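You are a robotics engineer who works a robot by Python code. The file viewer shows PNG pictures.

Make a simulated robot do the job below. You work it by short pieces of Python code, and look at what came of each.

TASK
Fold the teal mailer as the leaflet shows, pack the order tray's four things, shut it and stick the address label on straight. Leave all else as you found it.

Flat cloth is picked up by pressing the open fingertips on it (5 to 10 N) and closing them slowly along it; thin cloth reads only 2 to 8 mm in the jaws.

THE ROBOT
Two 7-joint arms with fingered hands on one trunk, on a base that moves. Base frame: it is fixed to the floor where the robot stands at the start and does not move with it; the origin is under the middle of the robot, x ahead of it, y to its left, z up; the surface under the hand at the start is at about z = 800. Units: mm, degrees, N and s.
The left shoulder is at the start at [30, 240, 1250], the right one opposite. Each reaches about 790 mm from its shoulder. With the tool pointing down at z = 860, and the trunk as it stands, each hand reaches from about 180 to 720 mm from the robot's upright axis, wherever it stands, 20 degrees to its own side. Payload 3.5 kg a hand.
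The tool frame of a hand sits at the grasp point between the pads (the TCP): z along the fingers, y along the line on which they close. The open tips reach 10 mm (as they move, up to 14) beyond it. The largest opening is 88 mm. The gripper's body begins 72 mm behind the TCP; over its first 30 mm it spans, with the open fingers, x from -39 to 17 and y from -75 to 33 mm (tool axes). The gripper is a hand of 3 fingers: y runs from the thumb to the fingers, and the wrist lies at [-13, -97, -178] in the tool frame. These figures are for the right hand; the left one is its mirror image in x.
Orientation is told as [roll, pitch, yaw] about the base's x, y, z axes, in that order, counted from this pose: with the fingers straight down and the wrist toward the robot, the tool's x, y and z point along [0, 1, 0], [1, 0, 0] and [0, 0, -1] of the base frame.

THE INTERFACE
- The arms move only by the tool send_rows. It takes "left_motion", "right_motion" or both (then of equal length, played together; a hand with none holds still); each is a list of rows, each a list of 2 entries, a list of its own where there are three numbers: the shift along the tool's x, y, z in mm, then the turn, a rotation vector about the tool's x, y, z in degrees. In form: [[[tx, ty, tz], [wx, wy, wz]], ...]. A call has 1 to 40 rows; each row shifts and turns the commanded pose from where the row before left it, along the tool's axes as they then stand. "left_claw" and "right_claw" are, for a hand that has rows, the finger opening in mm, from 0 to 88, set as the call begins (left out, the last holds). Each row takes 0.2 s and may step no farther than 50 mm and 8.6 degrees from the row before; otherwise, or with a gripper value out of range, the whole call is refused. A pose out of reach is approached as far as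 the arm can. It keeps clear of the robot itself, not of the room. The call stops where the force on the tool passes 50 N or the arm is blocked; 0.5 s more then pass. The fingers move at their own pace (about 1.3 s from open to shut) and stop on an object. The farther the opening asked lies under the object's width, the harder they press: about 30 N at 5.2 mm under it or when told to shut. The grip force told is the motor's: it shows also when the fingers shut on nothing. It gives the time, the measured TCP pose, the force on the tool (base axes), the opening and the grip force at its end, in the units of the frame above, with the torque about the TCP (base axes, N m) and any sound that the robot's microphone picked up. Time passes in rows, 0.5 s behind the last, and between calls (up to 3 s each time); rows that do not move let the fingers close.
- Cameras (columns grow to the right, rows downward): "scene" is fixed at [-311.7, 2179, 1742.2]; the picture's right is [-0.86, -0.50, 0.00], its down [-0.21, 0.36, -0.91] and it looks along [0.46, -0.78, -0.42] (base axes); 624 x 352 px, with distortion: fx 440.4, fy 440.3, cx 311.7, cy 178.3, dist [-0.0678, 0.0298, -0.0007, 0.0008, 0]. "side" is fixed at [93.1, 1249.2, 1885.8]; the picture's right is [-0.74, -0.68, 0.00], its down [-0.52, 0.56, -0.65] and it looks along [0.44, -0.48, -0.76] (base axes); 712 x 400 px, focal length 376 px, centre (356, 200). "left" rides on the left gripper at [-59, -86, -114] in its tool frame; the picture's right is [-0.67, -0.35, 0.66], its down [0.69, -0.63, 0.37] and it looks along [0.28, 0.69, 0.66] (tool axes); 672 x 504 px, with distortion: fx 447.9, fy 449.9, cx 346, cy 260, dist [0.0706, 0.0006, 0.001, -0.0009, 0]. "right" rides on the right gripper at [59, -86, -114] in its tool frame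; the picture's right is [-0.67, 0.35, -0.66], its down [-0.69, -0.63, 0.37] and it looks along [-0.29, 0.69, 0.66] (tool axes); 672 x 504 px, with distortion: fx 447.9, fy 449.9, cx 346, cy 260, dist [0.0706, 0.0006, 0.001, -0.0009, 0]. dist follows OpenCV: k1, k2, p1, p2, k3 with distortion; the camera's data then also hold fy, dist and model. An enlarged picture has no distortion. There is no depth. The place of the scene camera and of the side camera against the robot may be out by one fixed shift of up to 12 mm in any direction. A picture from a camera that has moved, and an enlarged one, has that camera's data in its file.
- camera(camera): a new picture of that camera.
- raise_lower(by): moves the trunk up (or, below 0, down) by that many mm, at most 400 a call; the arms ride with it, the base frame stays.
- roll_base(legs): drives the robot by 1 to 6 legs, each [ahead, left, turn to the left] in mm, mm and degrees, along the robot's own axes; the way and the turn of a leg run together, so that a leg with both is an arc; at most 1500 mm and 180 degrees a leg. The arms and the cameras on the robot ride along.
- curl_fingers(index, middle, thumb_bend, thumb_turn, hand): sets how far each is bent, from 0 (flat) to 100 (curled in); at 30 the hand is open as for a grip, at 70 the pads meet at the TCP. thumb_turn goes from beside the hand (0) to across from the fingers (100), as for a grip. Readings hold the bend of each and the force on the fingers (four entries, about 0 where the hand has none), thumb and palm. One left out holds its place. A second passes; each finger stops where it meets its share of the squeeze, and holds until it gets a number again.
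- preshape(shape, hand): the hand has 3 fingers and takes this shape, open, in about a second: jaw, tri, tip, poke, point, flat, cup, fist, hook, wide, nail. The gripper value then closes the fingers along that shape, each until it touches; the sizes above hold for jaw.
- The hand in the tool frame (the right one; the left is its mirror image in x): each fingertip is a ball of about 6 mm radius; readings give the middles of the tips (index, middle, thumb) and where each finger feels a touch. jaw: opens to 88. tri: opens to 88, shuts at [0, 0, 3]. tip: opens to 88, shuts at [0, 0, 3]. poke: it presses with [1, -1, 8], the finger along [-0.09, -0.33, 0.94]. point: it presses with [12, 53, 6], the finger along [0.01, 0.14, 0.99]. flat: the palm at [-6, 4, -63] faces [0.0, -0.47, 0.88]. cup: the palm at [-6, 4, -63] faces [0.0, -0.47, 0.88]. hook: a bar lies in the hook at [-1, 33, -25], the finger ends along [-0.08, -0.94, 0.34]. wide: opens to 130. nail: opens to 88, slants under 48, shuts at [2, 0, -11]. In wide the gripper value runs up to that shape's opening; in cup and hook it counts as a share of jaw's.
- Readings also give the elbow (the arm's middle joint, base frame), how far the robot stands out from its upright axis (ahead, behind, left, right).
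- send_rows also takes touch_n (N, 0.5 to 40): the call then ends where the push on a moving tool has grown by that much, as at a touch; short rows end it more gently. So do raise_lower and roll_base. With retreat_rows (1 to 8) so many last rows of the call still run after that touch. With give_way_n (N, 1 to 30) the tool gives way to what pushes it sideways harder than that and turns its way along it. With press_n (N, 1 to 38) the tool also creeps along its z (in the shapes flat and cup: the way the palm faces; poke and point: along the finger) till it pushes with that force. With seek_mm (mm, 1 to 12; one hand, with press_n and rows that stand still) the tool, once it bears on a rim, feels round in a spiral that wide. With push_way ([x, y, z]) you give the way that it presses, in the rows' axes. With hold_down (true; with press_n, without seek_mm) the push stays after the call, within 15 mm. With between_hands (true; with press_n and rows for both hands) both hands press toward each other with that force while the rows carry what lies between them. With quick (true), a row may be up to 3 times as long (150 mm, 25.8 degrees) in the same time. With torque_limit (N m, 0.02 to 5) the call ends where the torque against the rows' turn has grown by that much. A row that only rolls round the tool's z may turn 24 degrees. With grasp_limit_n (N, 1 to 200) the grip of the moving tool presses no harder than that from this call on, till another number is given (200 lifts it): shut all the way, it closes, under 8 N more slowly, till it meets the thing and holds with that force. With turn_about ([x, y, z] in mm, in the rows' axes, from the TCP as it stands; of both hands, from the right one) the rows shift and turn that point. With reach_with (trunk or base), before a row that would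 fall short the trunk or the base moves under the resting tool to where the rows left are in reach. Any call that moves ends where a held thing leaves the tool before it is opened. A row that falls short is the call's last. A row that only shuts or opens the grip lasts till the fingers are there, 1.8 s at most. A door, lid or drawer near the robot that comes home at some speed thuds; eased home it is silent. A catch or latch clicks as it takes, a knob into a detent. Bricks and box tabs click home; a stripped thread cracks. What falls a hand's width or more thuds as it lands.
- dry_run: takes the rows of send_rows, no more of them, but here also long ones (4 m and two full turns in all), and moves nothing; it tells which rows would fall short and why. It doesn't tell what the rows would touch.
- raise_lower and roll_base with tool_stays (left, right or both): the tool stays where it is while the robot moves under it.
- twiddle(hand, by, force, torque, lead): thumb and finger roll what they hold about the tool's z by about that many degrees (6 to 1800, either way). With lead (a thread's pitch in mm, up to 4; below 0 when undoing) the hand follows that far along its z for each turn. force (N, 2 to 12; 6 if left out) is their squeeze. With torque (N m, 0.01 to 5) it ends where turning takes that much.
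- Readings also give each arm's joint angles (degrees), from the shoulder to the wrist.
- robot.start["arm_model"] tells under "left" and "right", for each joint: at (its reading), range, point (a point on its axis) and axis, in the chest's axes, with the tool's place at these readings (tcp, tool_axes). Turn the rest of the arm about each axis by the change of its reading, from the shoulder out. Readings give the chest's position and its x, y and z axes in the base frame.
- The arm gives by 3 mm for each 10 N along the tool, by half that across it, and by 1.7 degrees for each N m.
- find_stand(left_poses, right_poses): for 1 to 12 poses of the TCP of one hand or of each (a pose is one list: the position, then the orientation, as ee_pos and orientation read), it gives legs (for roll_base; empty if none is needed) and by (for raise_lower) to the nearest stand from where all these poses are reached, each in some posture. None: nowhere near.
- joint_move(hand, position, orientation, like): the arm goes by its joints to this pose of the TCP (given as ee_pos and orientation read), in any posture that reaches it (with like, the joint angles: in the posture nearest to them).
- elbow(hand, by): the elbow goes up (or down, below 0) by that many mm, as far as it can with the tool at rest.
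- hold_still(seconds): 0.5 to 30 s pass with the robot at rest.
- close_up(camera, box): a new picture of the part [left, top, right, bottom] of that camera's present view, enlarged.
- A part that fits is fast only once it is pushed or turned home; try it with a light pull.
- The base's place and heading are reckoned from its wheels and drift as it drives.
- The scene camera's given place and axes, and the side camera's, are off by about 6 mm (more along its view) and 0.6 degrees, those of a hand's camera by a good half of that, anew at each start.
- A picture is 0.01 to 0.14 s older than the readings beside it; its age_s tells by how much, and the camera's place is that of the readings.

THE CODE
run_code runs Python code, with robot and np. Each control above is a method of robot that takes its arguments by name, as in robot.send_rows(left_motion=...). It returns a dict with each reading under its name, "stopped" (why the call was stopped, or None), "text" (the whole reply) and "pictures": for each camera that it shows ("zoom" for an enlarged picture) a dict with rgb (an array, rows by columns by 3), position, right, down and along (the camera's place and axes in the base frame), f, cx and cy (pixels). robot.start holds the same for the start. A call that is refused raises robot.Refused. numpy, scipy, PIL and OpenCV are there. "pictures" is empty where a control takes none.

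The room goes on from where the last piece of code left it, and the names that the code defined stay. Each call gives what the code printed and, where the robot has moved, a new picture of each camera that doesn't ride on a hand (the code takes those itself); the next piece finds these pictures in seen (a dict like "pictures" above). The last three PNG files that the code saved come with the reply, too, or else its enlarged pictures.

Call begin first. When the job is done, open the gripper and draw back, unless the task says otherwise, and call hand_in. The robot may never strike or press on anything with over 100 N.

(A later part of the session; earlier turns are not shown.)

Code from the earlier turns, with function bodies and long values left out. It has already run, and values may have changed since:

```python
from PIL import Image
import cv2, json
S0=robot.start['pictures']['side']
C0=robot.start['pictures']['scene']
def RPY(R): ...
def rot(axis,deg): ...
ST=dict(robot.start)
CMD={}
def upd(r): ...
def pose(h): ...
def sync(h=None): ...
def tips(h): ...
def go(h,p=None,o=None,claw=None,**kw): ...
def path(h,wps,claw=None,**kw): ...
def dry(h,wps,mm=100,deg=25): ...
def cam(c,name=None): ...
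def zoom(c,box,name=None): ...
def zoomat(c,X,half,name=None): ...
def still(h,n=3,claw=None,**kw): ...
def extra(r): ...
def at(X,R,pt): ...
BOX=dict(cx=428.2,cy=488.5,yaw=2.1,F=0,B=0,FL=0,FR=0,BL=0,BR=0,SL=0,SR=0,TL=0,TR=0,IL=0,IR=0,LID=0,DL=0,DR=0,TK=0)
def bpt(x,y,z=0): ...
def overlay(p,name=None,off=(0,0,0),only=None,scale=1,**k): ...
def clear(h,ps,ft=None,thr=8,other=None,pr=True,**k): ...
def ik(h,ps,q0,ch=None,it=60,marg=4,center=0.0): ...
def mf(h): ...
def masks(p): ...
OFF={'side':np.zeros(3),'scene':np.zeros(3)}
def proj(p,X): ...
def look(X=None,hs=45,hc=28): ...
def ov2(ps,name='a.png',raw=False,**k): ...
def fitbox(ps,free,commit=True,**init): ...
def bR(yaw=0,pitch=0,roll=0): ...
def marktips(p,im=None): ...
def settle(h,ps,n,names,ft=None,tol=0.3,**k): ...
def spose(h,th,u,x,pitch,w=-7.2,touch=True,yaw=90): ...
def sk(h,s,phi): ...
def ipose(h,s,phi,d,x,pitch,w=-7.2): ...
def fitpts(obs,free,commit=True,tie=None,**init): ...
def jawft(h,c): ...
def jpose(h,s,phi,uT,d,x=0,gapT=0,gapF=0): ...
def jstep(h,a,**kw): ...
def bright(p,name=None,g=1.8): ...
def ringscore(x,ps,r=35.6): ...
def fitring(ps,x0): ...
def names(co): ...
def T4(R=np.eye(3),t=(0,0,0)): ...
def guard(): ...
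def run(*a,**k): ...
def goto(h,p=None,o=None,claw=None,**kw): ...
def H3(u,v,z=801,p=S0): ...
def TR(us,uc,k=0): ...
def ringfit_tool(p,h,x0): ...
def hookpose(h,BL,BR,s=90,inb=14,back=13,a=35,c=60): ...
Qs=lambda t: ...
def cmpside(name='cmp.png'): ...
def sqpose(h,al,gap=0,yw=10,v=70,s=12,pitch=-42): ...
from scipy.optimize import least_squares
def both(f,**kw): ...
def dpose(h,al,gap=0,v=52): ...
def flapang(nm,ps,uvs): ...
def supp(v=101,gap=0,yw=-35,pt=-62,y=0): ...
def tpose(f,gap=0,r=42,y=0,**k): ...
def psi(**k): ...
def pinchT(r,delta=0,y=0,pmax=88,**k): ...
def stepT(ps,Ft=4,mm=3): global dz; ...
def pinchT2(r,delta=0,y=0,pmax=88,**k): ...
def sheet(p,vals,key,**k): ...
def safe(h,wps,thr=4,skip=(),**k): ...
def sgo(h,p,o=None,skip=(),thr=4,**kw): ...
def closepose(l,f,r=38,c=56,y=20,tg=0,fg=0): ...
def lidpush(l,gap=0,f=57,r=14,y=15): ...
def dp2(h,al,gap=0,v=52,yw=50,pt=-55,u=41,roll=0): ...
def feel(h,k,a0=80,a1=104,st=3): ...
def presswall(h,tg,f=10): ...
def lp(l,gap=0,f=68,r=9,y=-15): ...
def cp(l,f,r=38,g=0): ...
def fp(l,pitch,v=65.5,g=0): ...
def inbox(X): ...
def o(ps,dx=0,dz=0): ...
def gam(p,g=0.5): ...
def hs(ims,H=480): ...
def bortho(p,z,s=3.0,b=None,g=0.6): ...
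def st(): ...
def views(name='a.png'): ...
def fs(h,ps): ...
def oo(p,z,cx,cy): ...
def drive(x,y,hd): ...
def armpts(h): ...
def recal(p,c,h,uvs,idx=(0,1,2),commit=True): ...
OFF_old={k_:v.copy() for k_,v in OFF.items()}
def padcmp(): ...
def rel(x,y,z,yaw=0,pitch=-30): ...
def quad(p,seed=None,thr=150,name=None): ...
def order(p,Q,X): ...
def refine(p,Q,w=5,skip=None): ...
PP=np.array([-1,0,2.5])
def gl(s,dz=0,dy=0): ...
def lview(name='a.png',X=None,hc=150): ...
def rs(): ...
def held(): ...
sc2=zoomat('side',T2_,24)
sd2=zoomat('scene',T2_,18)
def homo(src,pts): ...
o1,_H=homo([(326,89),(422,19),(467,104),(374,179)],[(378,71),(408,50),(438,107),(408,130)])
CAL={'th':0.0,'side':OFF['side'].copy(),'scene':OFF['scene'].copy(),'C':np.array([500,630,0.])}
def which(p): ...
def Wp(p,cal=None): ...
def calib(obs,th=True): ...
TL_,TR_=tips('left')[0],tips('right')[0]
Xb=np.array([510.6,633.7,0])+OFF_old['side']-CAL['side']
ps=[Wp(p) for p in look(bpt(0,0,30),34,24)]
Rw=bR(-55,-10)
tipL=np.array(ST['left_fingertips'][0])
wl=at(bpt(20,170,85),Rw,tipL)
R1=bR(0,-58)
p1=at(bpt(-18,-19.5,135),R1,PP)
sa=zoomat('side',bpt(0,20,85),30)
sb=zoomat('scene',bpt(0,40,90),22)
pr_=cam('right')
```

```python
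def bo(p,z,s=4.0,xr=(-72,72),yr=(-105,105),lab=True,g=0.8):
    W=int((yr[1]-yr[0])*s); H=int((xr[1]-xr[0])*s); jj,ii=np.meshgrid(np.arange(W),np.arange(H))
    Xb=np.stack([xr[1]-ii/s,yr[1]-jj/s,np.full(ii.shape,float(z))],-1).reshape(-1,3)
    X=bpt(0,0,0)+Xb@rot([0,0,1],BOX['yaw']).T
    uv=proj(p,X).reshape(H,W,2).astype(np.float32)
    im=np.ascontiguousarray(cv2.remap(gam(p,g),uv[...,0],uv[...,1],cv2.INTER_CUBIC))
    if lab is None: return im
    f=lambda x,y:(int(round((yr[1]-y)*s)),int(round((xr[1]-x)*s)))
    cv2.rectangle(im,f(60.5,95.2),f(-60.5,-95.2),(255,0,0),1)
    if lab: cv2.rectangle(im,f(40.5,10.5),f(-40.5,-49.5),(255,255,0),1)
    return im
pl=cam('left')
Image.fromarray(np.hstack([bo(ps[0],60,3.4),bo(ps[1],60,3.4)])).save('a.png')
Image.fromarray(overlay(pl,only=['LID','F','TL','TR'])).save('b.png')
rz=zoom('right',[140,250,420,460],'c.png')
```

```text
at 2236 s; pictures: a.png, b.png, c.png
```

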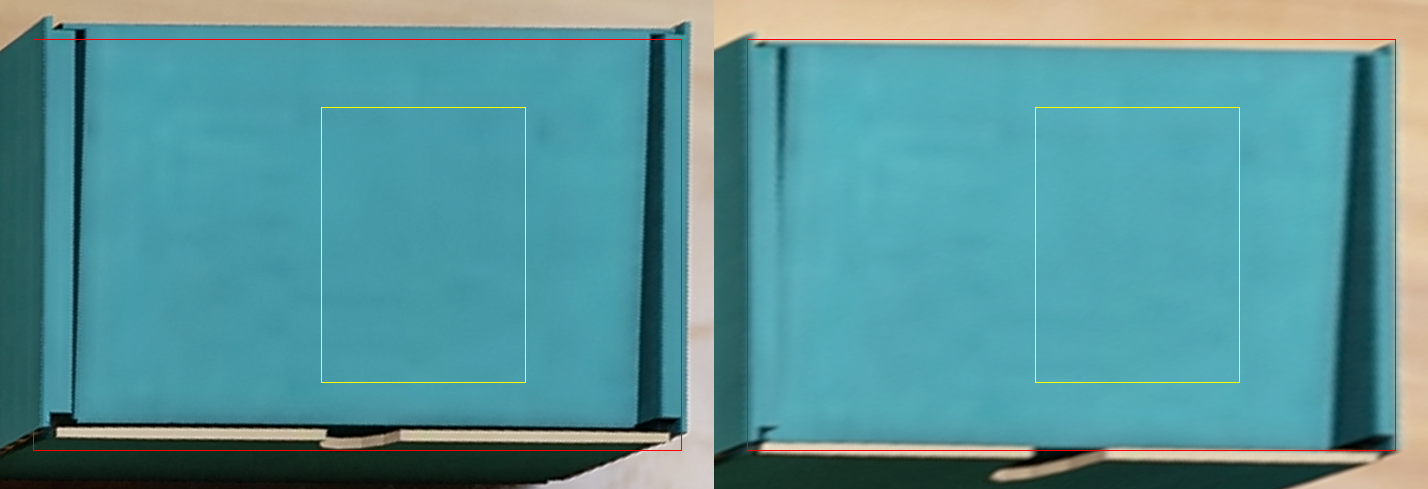

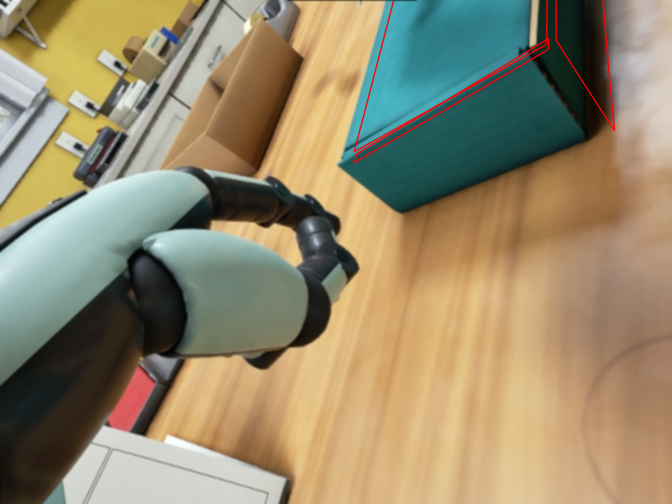

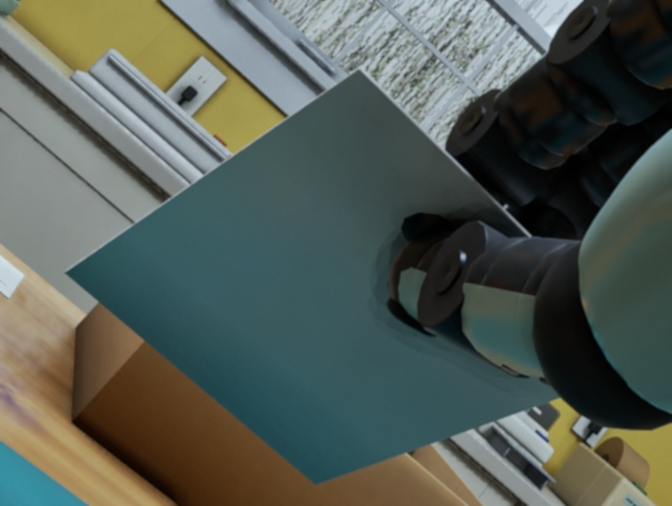

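```python
X_=bpt(5.3,-2.7,0); BOX.update(cx=float(X_[0]),cy=float(X_[1]),yaw=3.15)
LC=np.array([(40.5,30,0),(40.5,-30,0),(-40.5,-30,0),(-40.5,30,0.)])  # far-left, far-right, near-right, near-left
def fitlab(obs,x0):
    def mk(x): return x[:3],rot([0,0,1],x[3])@rot([0,1,0],x[4])@rot([1,0,0],x[5])
    def res(x):
        c,R=mk(x); return np.concatenate([(proj(p,c+R@LC[i])[0]-uv)*np.linalg.norm(c-np.array(p['position']))/p['f'] for p,i,uv in obs])
    r=least_squares(res,x0); c,R=mk(r.x); print('yaw-box,tilt,roll',np.round([r.x[3]-BOX['yaw'],r.x[4],r.x[5]],1),'corners',inbox(c+LC@R.T).tolist(),'res',np.round(r.fun,1)); return c,R
sz=Wp(zoomat('side',bpt(5,-20,115),11)); Image.fromarray(np.asarray(sz['rgb']).astype(np.uint8)).save('a.png')
x0=np.r_[bpt(0,-19,120),3,32,0]
oR=[(rz,0,(64.5,272.5)),(rz,1,(317,484.5)),(rz,3,(360.5,68))]
oS=[(Wp(sa),0,(312.5,143.5)),(Wp(sa),1,(382,69)),(Wp(sa),3,(428.5,143.5))]
a_=fitlab(oR,x0); b_=fitlab(oS,x0); c_=fitlab(oR+oS,x0)
print(inbox(tips('right')).tolist(),np.round(RPY(pose('right')[1]),1))
```

```text
yaw-box,tilt,roll [-0.5 38.4  1.4] corners [[30.9, 11.5, 90.4], [29.4, -48.5, 89.2], [-34.1, -47.9, 139.6], [-32.6, 12.1, 140.7]] res [ 0.  0.  0.  0. -0.  0.]
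yaw-box,tilt,roll [-0.2 39.   1.2] corners [[28.9, 16.4, 96.6], [27.9, -43.5, 95.6], [-35.1, -43.3, 146.6], [-34.1, 16.7, 147.6]] res [-0. -0. -0.  0.  0. -0.]
yaw-box,tilt,roll [-0.3 38.7  1.3] corners [[31.5, 11.6, 90.1], [30.3, -48.3, 89.0], [-32.9, -48.0, 139.7], [-31.7, 12.0, 140.8]] res [-0.3  0.  -0.4 -0.2 -0.1  0.   0.3 -0.4  0.2 -0.1  0.  -0.1]
[[-19.5, -11.0, 138.9], [-18.5, -25.2, 140.2], [-23.6, -15.7, 133.5]] [ -0.4 -58.4   3.7]
at 2236 s; pictures: a.png
```

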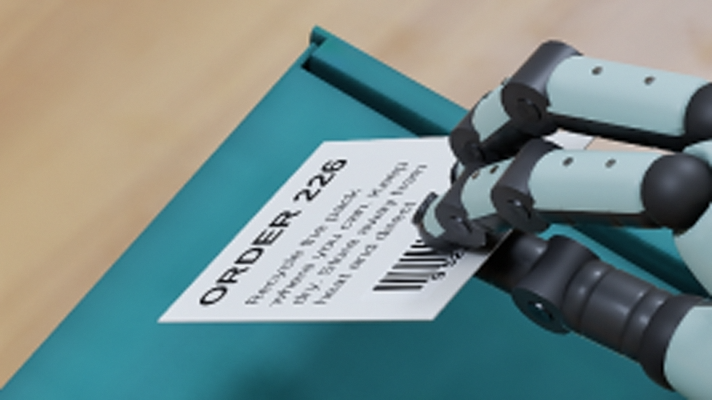

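```python
ex=rot([0,0,1],BOX['yaw'])@np.array([1.,0,0]); ey=rot([0,0,1],BOX['yaw'])@np.array([0,1.,0])
p_,R_=pose('right'); FE=R_.T@(bpt(32,-17,92.5)-p_); print(FE)
R2=rot([0,0,1],0.8)@rot(ex,-0.8)@R_
sync('right'); goto('right',*at(bpt(40.5,-19.5,72),R2,FE),mm=5); goto('right',*at(bpt(40.5,-19.5,65),R2,FE),mm=2); held()
def labview(z=60):
    sz=Wp(zoomat('side',bpt(0,-5,62),19)); rz=zoom('right',[140,250,420,460]); 
    Image.fromarray(bo(sz,z,5)).save('a.png'); Image.fromarray(np.asarray(sz['rgb']).astype(np.uint8)).save('b.png'); Image.fromarray(np.asarray(rz['rgb']).astype(np.uint8)).save('c.png'); return sz,rz
sz,rz=labview(60); print(inbox(tips('right')).tolist())
```

```text
[-1.12013601 -8.37108557 71.32850117]
R p [490.6 599.4 917.2] o [ -2.6 -58.2   6.5] F [0.5, 0.0, -0.3] gap 0.6 gf 7.2 ff [3.0, 1.6, 0.0, 0.0, 4.6, 0.1] cmd-err [-0.5  1.2 -0.3]
R p [492.4 597.9 910.8] o [ -2.1 -58.4   5.8] F [-0.9, 0.0, 0.3] gap 0.6 gf 7.3 ff [3.1, 1.6, 0.0, 0.0, 4.6, 0.1] cmd-err [ 1.3 -0.3  0.3]
held [2.9, 1.6, 0.0, 0.0, 4.7, 0.0] [[4.9, 4.2, 3.2], [-9.3, 5.8, 3.3], [0.2, -2.6, 2.5]]
[[-9.8, -13.9, 111.7], [-8.6, -28.0, 113.3], [-13.9, -18.7, 106.4]]
at 2240 s; pictures: scene, side, a.png, b.png, c.png
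```

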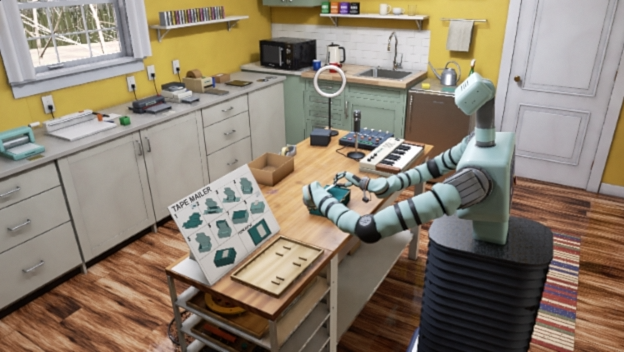

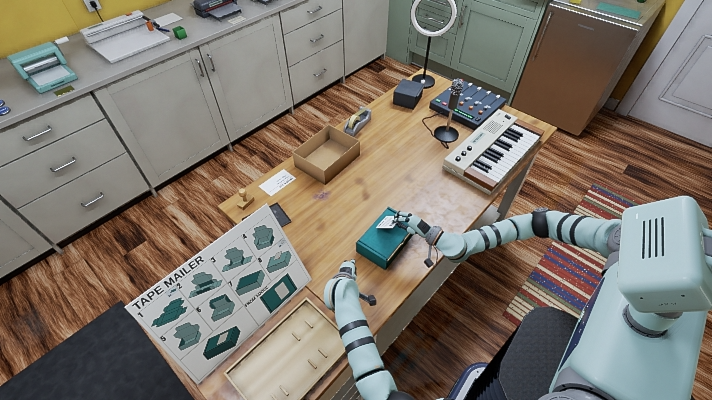

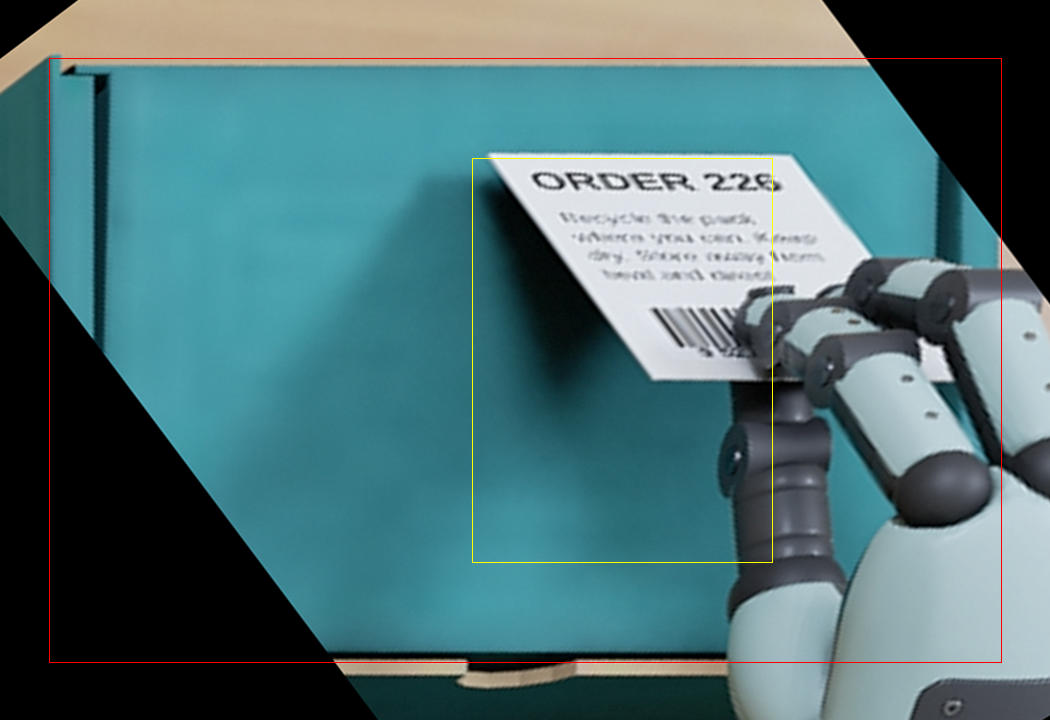

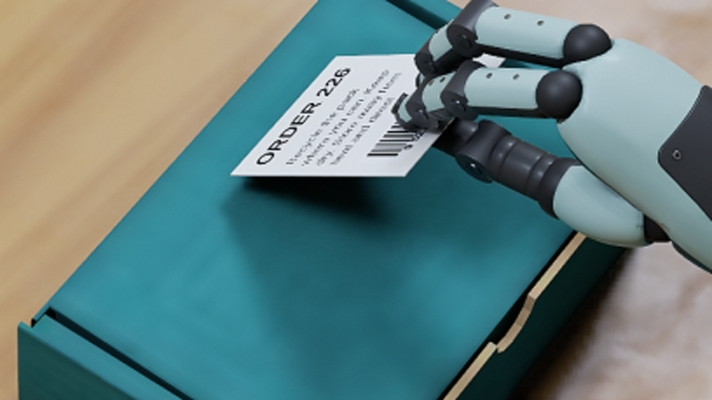

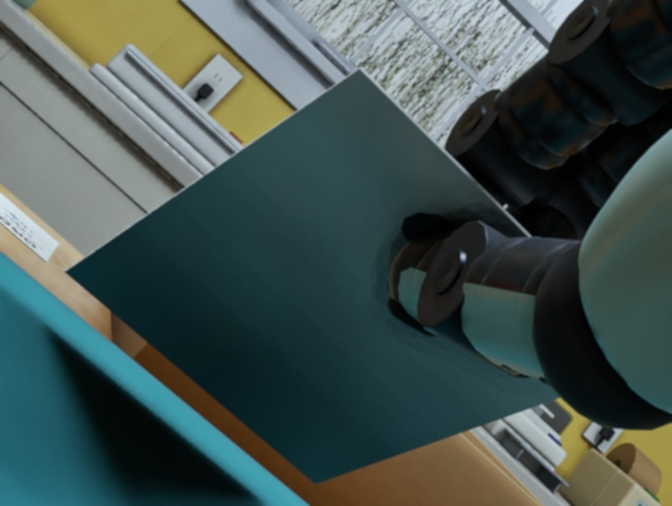

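```python
def mid(): T=tips('right'); return (T[0]+T[1])/4+T[2]/2
p_,R_=pose('right'); MP=R_.T@(mid()-p_); print(MP,inbox(mid()))
ym=float(inbox(mid())[1])
def arc(phi,dx=0,dy=0,R=None): return at(bpt(40.5-67.2*np.cos(np.radians(phi))+dx,ym+dy,59.8+67.2*np.sin(np.radians(phi))),R2 if R is None else R,MP)
sync('right')
for phi in(40.8,37,31,25):
    r=go('right',*arc(phi),quiet=True,mm=2); still('right',1,quiet=True); print(phi,r['stopped'],mf('right'),ST['right_finger forces'],inbox(mid()))
sz,rz=labview(60)
```

```text
[-1.     1.2    2.875] [-11.5 -19.8 109.4]
40.8 None [-0.28  0.25 -0.03] [2.9, 1.6, 0.1, 0.0, 4.6, 0.0] [-12.5 -19.3 103.8]
37 None [-0.48 -0.47  0.16] [3.0, 1.6, 0.0, 0.0, 4.4, 0.0] [-13.7 -20.7 101.4]
31 None [ 0.17 -0.58  0.32] [3.5, 1.7, 0.1, 0.0, 5.1, 0.0] [-18.1 -20.4  93.7]
25 None [-0.14 -0.35  0.56] [3.8, 1.8, 0.0, 0.1, 5.1, 0.1] [-21.6 -19.9  87.8]
at 2246 s; pictures: scene, side, a.png, b.png, c.png
```

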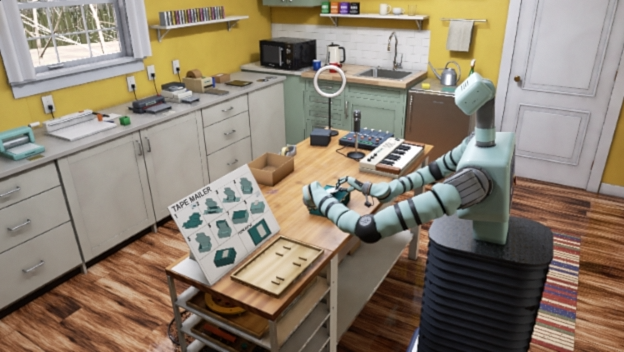

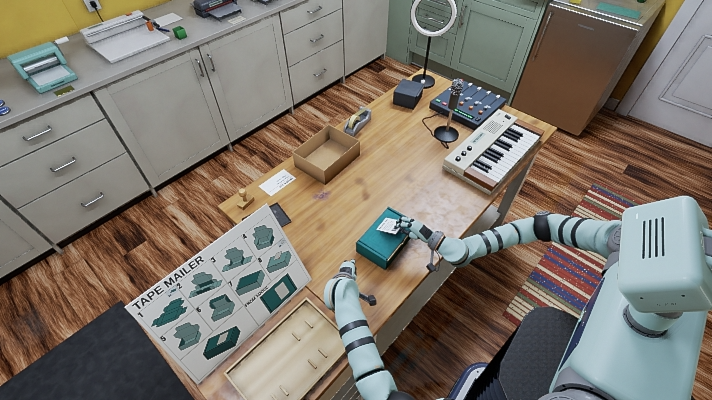

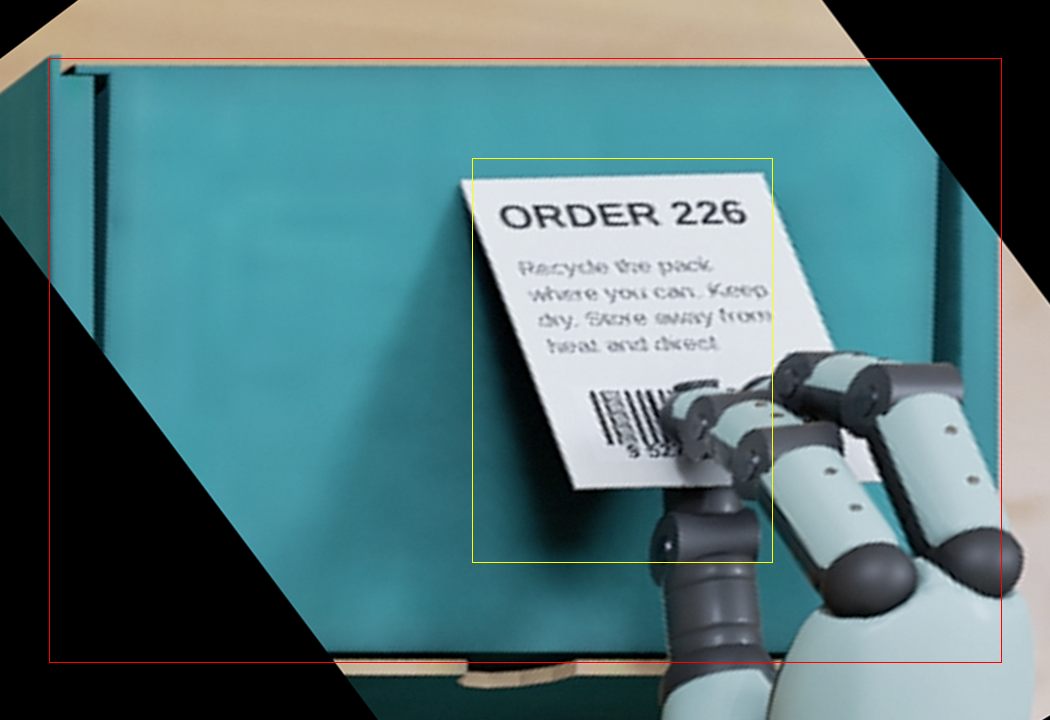

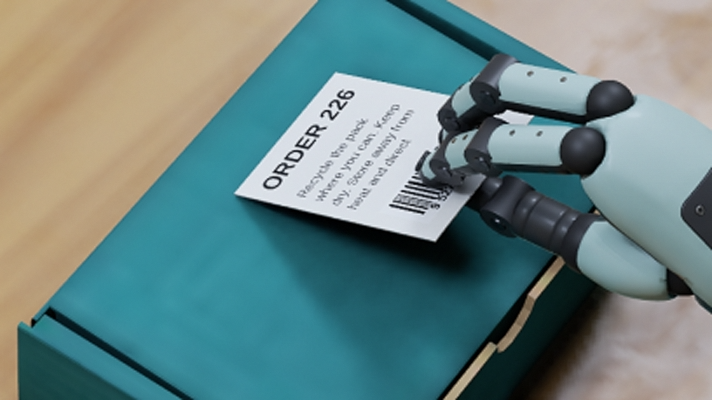

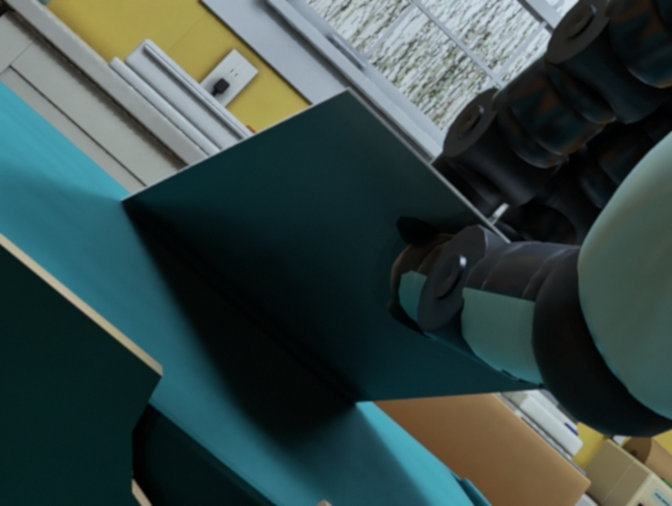

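```python
R3=rot([0,0,1],-1.3)@R2
for phi,dx in((23,3.5),(19,3.5),(16,3.5)):
    r=go('right',*arc(phi,dx,-0.5,R3),quiet=True,mm=2); still('right',1,quiet=True); print(phi,r['stopped'],mf('right'),ST['right_finger forces'],inbox(mid()))
sz,rz=labview(59.5)
```

```text
23 None [ 0.15  0.55 -0.5 ] [3.8, 1.8, 0.1, 0.0, 5.3, 0.0] [-18.5 -20.9  86. ]
19 None [-0.56 -0.24  0.56] [4.1, 1.7, 0.0, 0.1, 5.5, 0.0] [-20.8 -20.7  82.7]
16 None [-0.4   0.25  0.8 ] [4.2, 1.8, 0.0, 0.0, 5.6, 0.1] [-23.2 -20.8  77.7]
at 2249 s; pictures: scene, side, a.png, b.png, c.png
```

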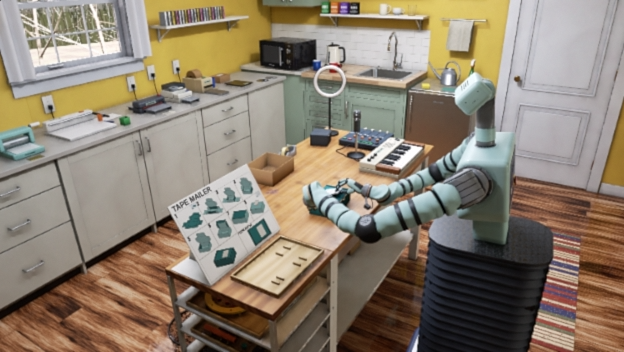

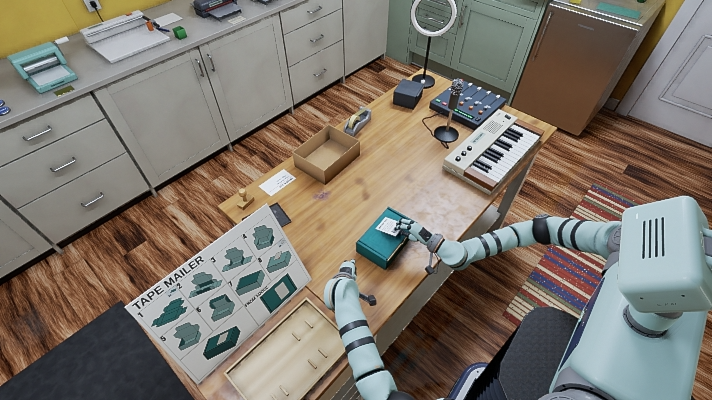

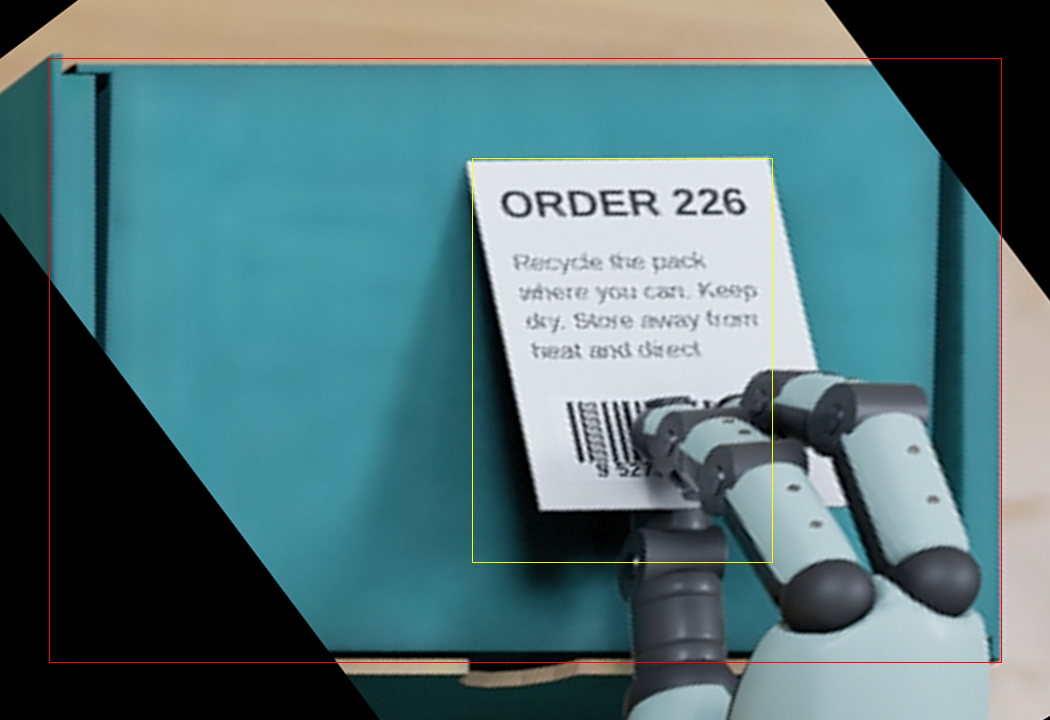

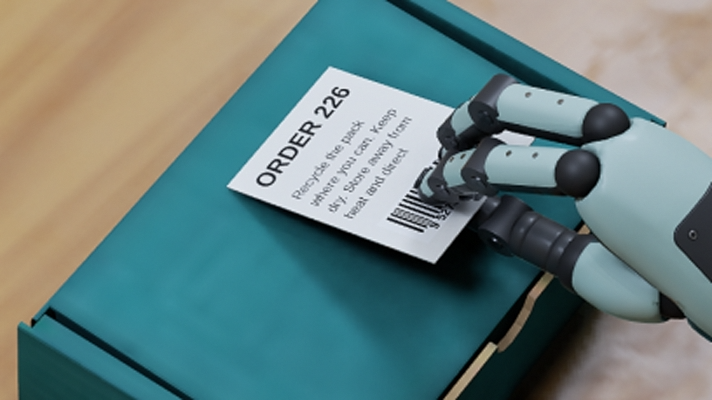

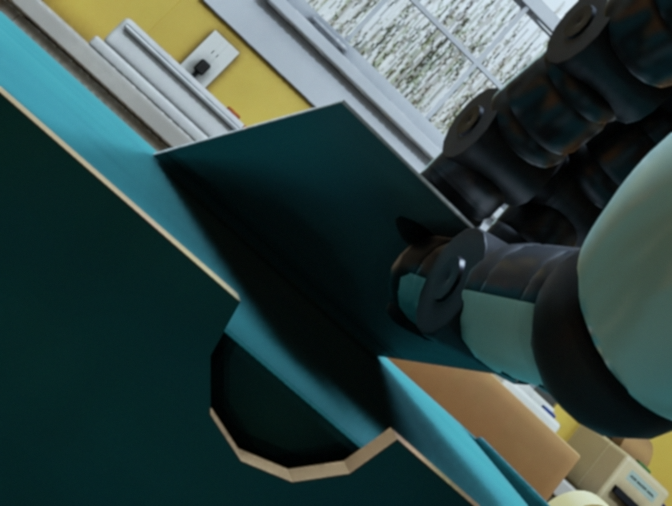

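```python
R4=rot([0,0,1],-0.8)@R3
go('right',*arc(14.5,3.5,-0.5,R4),quiet=True,mm=2); still('right',1,quiet=True); print(mf('right'),ST['right_finger forces'],inbox(mid()))
sz,rz=labview(59.5)
tipL=np.array(ST['left_fingertips'][0]); Rw=bR(-62,-8)
def lf(x,y,z): return at(bpt(x,y,z),Rw,tipL)
print(clear('left',lf(33,-19.5,67),other=pose('right'),thr=8,pr=False))
sync('left'); dry('left',[lf(33,150,105),lf(33,-19.5,95),lf(33,-19.5,60)])
```

```text
[-0.34  0.32  1.04] [4.2, 1.8, 0.0, 0.1, 5.7, 0.0] [-23.  -19.8  76.9]
[('LID', 'idx3', 2.0), ('hand', 'th3-idx3', 28.5)]
dry: left hand would fall short: row 3, 4 (row 3: the arm is stretched; short by 3.0 mm and 0.0 degrees; the last pose is in reach with the trunk moved by -100.0 mm; with reach_with the robot looks for a place from which the rows are in reach)
left fingertips at the last pose, as now bent (base frame): [[538.0, 598.0, 860.0], [522.0, 663.0, 899.0], [520.0, 621.0, 878.0]]
at 2250 s; pictures: scene, side, a.png, b.png, c.png
```

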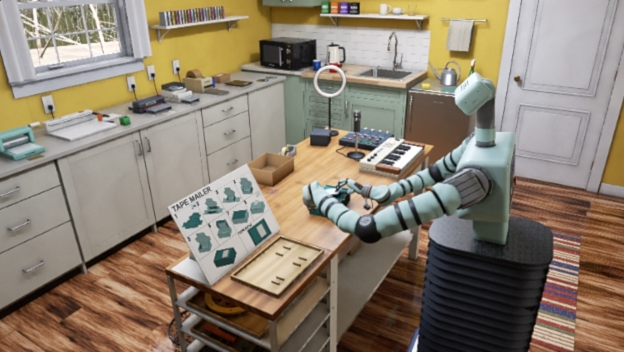

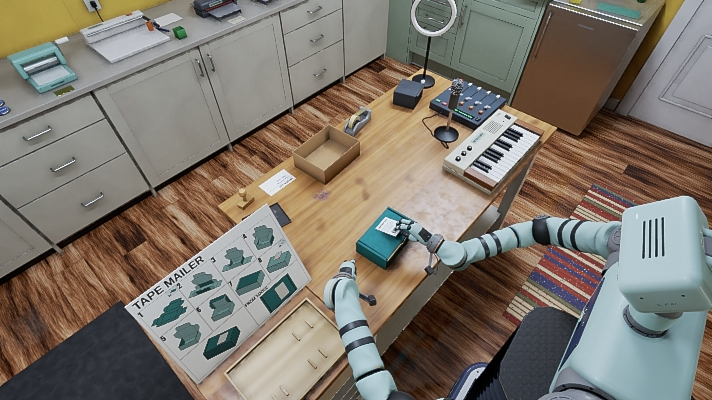

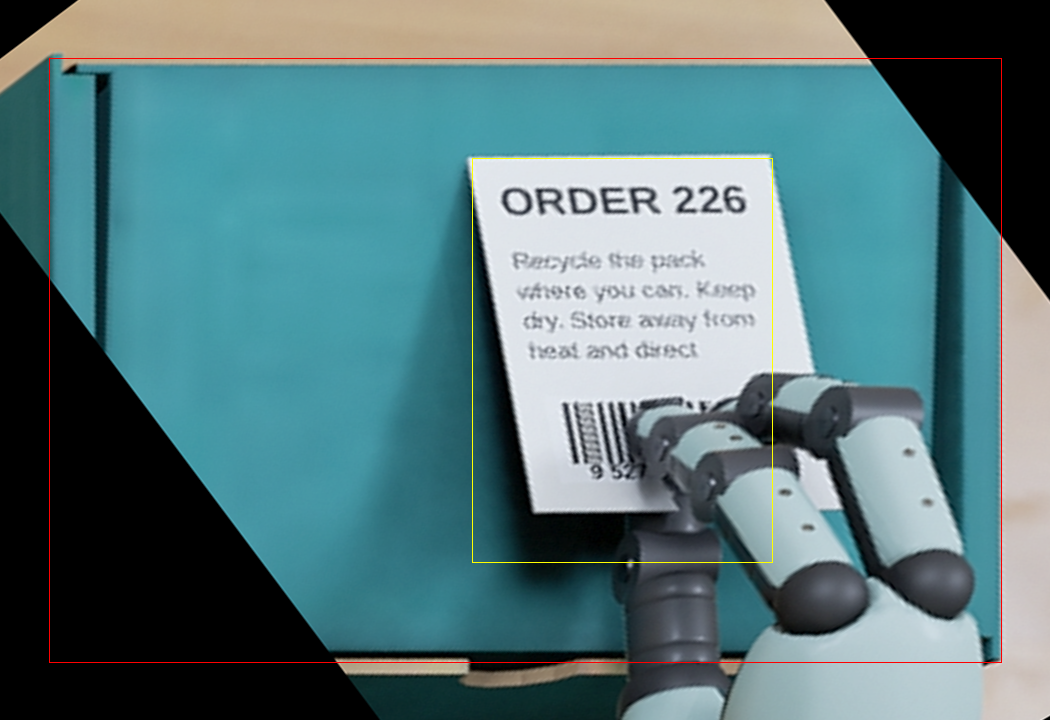

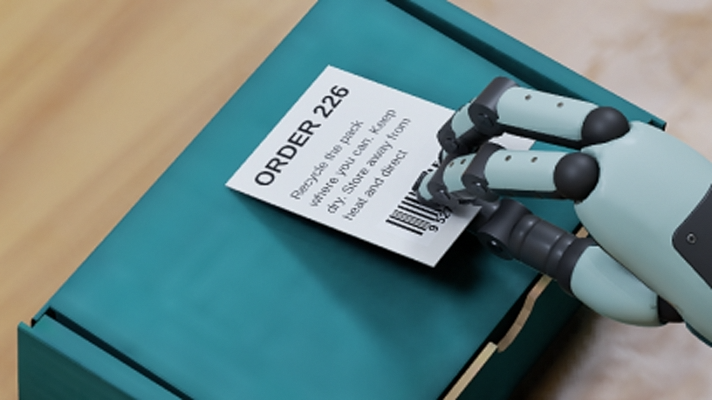

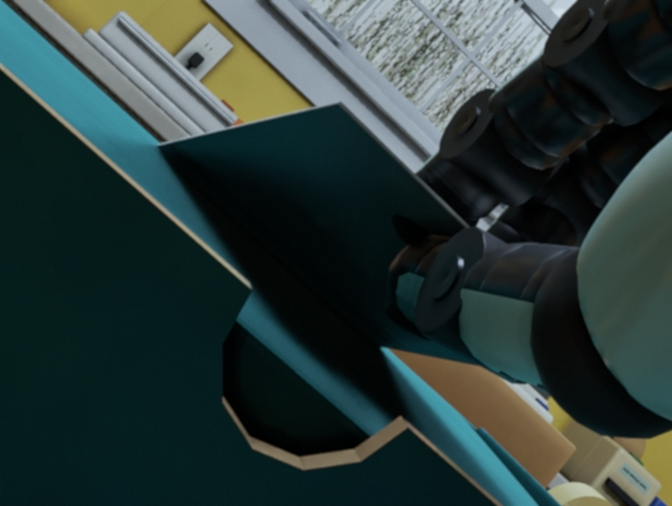

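```python
for yw,pt in((-50,-12),(-50,-20),(-55,-20)):
    Rw=bR(yw,pt); print(yw,pt,clear('left',lf(33,-19.5,67),other=pose('right'),thr=8,pr=False),np.round(ik('left',lf(33,-19.5,62),ST['left_joint angles'])[0]))
Rw=bR(-52,-18)
sync('left'); dry('left',[lf(33,150,105),lf(33,-19.5,95),lf(33,-19.5,60)])
safe('left',[lf(33,150,105),lf(35,20,95),lf(33,-19.5,80)])
path('left',[lf(33,150,105),lf(35,20,95)],quiet=True,mm=15); goto('left',*lf(33,-19.5,77),mm=6); print(inbox(tips('left')[0]),inbox(mid()),ST['right_finger forces'],ST['left_joint angles'])
pl=zoomat('left',bpt(5,-19,62),150); rz=zoom('right',[140,220,420,430]); ov2([pl,rz],'a.png',raw=True)
sz=Wp(zoomat('side',bpt(0,-5,62),19)); Image.fromarray(marktips(sz)).save('b.png')
```

```text
-50 -12 [('LID', 'idx3', 2.0), ('hand', 'th3-idx3', 21.0)] [ 73.  11. -49.  42.  78. -46.  -3.]
-50 -20 [('LID', 'idx3', 2.0), ('hand', 'th3-idx3', 21.0)] [ 68.  12. -46.  47.  74. -36.  -8.]
-55 -20 [('LID', 'idx3', 2.0), ('hand', 'th3-idx3', 24.3)] [ 69.  10. -42.  40.  87. -40. -25.]
dry: every row is in reach
left fingertips at the last pose, as now bent (base frame): [[539.0, 598.0, 860.0], [507.0, 664.0, 888.0], [515.0, 620.0, 873.0]]
L p [516.4 644.4 863.2] o [ -0.1 -17.8 -49. ] F [-0.2, 0.3, -0.2] gap 0.0 gf 0.1 ff [0.0, 0.0, 0.1, 0.1, 0.1, 0.0] cmd-err [1.5 0.  1.7]
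[ 34.4 -19.6  78.6] [-23.4 -21.6  75.2] [4.0, 1.7, 0.0, 0.0, 5.3, 0.0] [69.5, 12.5, -44.5, 48.1, 76.5, -42.0, -8.1]
at 2256 s; pictures: scene, side, a.png, b.png
```

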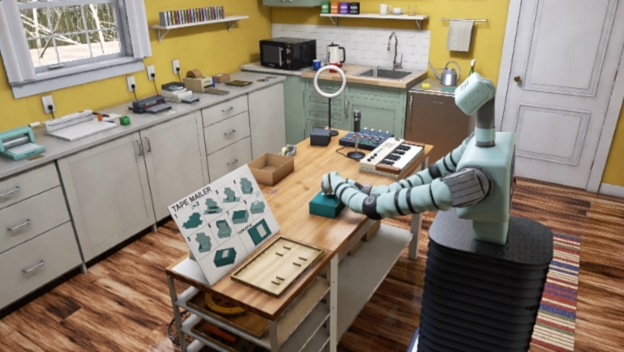

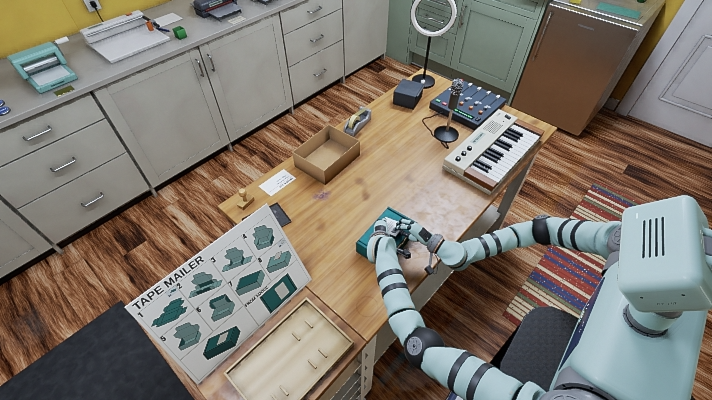

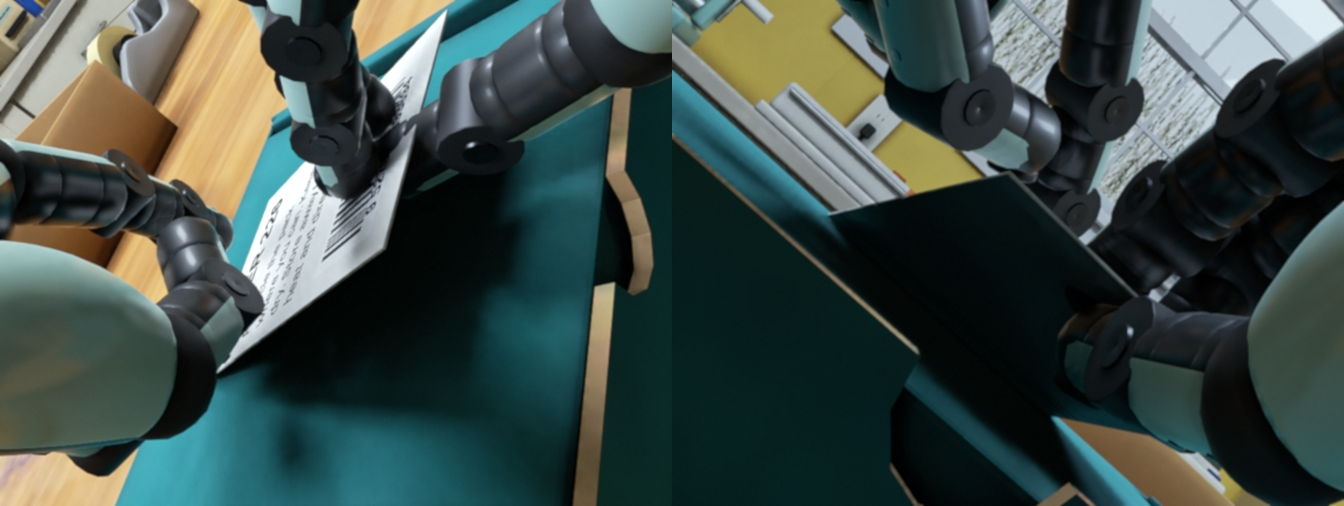

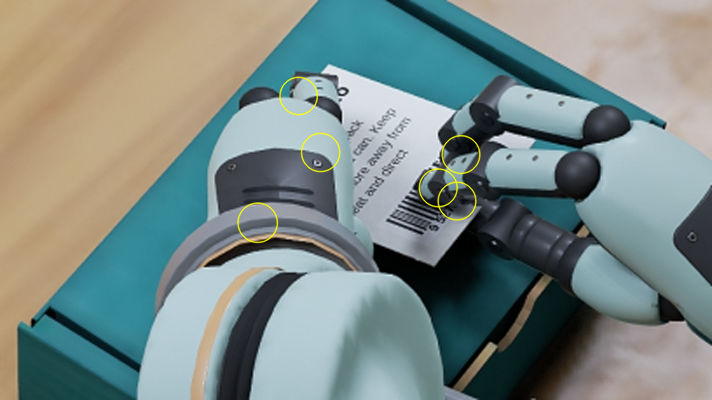

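```python
for z in(71,69.5,68,67,66,65,64,63,62):
    go('left',*lf(33,-18,z),quiet=True,mm=2); still('left',1,quiet=True); f=ST['left_finger forces']; print(z,f,mf('left'),inbox(tips('left')[0]),ST['right_finger forces'])
    if max(f)>1.6 or mf('left')[2]>2.5: break
pl=zoomat('left',bpt(5,-19,62),150); rz=zoom('right',[140,220,420,430]); ov2([pl,rz],'a.png',raw=True)
sz=Wp(zoomat('side',bpt(0,-5,62),19)); Image.fromarray(bo(sz,59.5,5)).save('b.png')
```

```text
71 [0.0, 0.1, 0.0, 0.1, 0.0, 0.0] [ 0.22  0.24 -0.06] [ 34.3 -17.7  71.4] [4.1, 1.7, 0.0, 0.1, 5.5, 0.0]
69.5 [0.1, 0.0, 0.0, 0.0, 0.1, 0.1] [-0.15  0.1   0.69] [ 33.3 -17.7  69.8] [4.3, 1.8, 0.0, 0.0, 5.5, 0.0]
68 [0.0, 0.0, 0.0, 0.1, 0.0, 0.0] [-0.4   0.13 -0.07] [ 33.  -19.5  69.6] [4.1, 1.8, 0.1, 0.1, 5.5, 0.0]
67 [0.3, 0.0, 0.0, 0.1, 0.0, 0.0] [ 0.7   0.35 -0.04] [ 33.  -18.2  66.9] [4.1, 1.7, 0.0, 0.1, 5.5, 0.1]
66 [0.7, 0.0, 0.1, 0.0, 0.0, 0.0] [-0.21  0.5   0.59] [ 33.5 -17.8  66.7] [4.1, 1.6, 0.0, 0.0, 5.5, 0.1]
65 [1.9, 0.0, 0.1, 0.1, 0.0, 0.0] [ 0.38 -0.03  1.77] [ 32.7 -20.   65.2] [4.1, 1.7, 0.0, 0.1, 5.6, 0.0]
at 2262 s; pictures: scene, side, a.png, b.png
```

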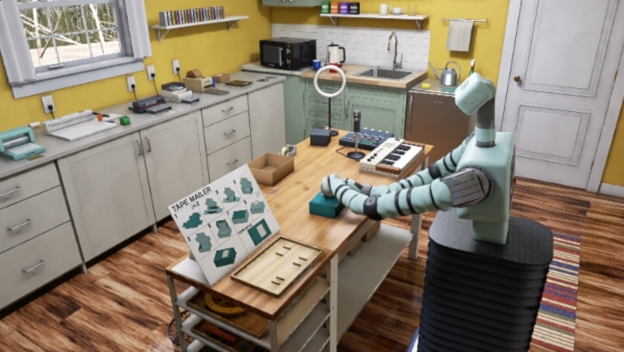

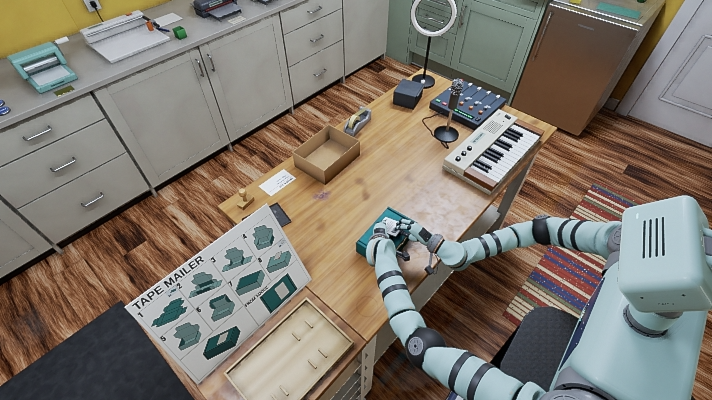

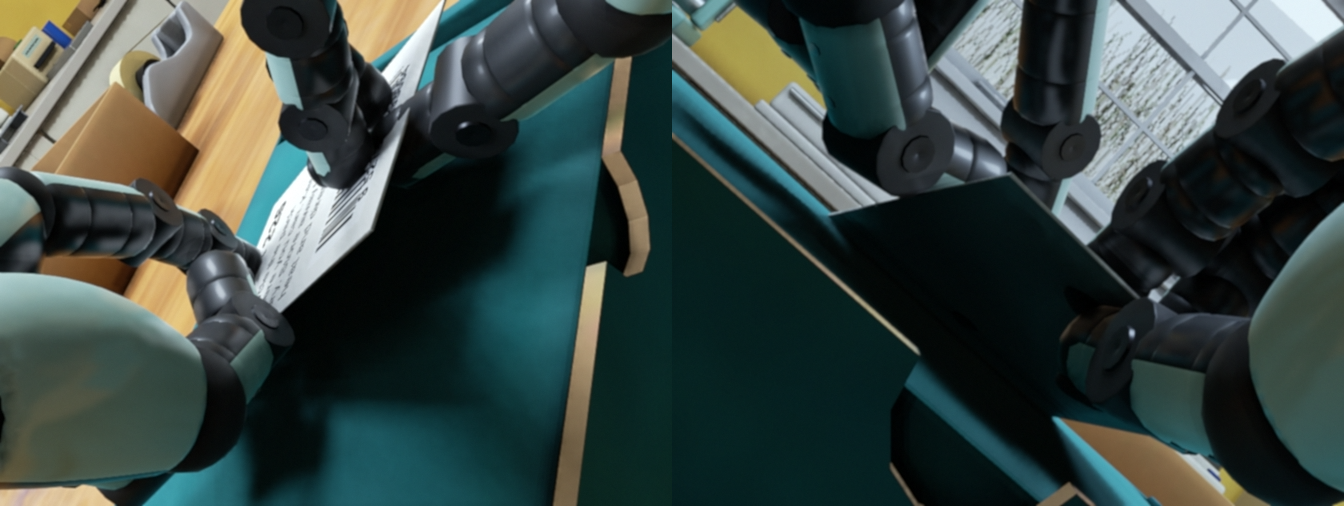

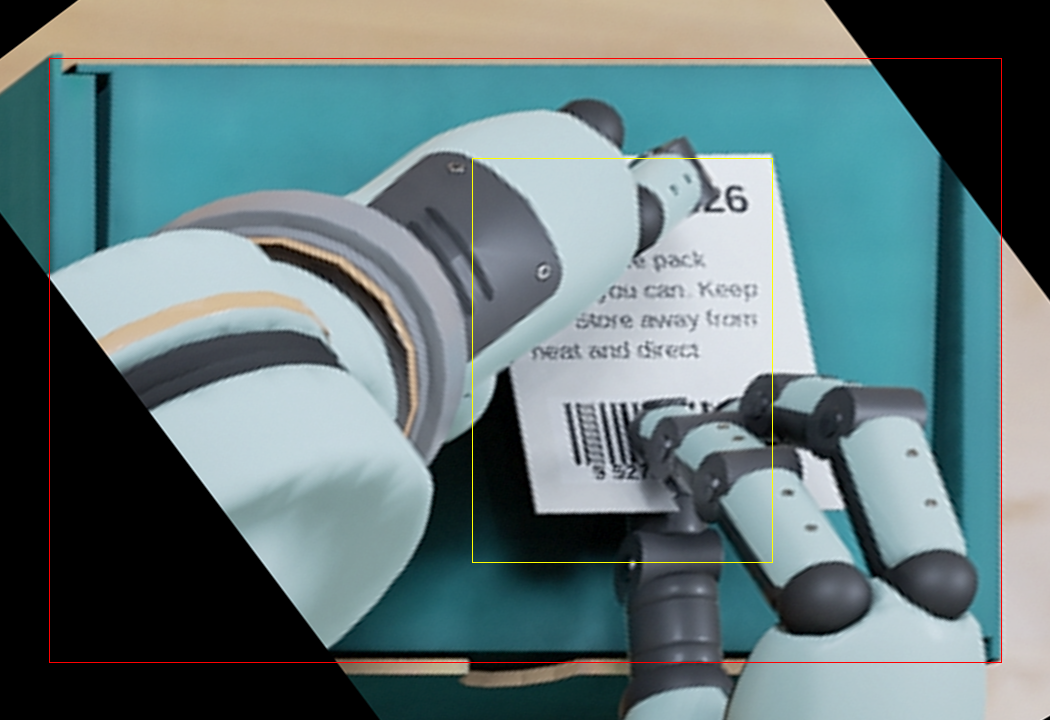

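```python
go('left',*lf(33,-18,64),quiet=True,mm=2); still('left',1,quiet=True); print(ST['left_finger forces'],ST['right_bend'])
r=upd(robot.curl_fingers(hand='right',index=55,middle=55)); extra(r); print(ST['right_finger forces'],ST['right_fingertips'],ST['left_finger forces'],inbox(tips('right')).tolist())
sync('right'); c0=CMD['right']
for d,zl in((7,64),(13,63.5),(18,63),(24,62.5),(40,62.5)):
    run(right=[(c0[0]-d*ex,c0[1])],left=[lf(33,-18,zl)],quiet=True,mm=2.5); still('right',1,quiet=True); print(d,mf('right'),ST['right_finger forces'],ST['left_finger forces'],inbox(tips('right')[2]),ST.get('heard'))
pl=zoomat('left',bpt(5,-19,62),150); rz=zoom('right',[140,220,420,430]); ov2([pl,rz],'a.png',raw=True)
sz=Wp(zoomat('side',bpt(0,-5,62),19)); Image.fromarray(bo(sz,59,5)).save('b.png')
```

```text
[3.4, 0.0, 0.1, 0.0, 0.2, 0.1] [70.0, 71.0, 71.0, 100.0]
[0.0, 0.0, 0.0, 0.0, 0.7, 0.1] [[4.9, 10.6, 2.8], [-8.7, 14.0, 2.2], [0.3, -4.8, 1.9]] [4.2, 0.0, 0.0, 0.1, 0.0, 0.0] [[-18.3, -15.4, 84.6], [-17.2, -28.9, 88.0], [-27.2, -20.1, 72.0]]
7 [ 0.1  -0.63 -0.08] [0.1, 0.0, 0.0, 0.1, 0.5, 0.0] [3.8, 0.1, 0.0, 0.0, 0.1, 0.0] [-32.9 -19.2  72.4] click, click, click, click
13 [ 0.25 -0.27 -0.48] [0.1, 0.1, 0.1, 0.0, 0.5, 0.0] [4.0, 0.0, 0.0, 0.0, 0.0, 0.0] [-39.8 -19.4  71.5] click, click, click, click
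18 [-0.3   0.08  0.13] [0.0, 0.0, 0.1, 0.0, 0.0, 0.0] [3.3, 0.0, 0.1, 0.1, 0.0, 0.0] [-43.9 -18.9  73.1] click, click, click, click
24 [-0.08  0.09  0.06] [0.0, 0.0, 0.1, 0.0, 0.0, 0.0] [2.2, 0.0, 0.1, 0.1, 0.0, 0.1] [-50.  -19.6  72.2] click, click, click, click
40 [-0.25  0.06 -0.07] [0.1, 0.1, 0.0, 0.0, 0.0, 0.1] [2.4, 0.0, 0.0, 0.1, 0.1, 0.0] [-65.8 -19.3  72.1] click, click, click, click
at 2272 s; pictures: scene, side, a.png, b.png
```

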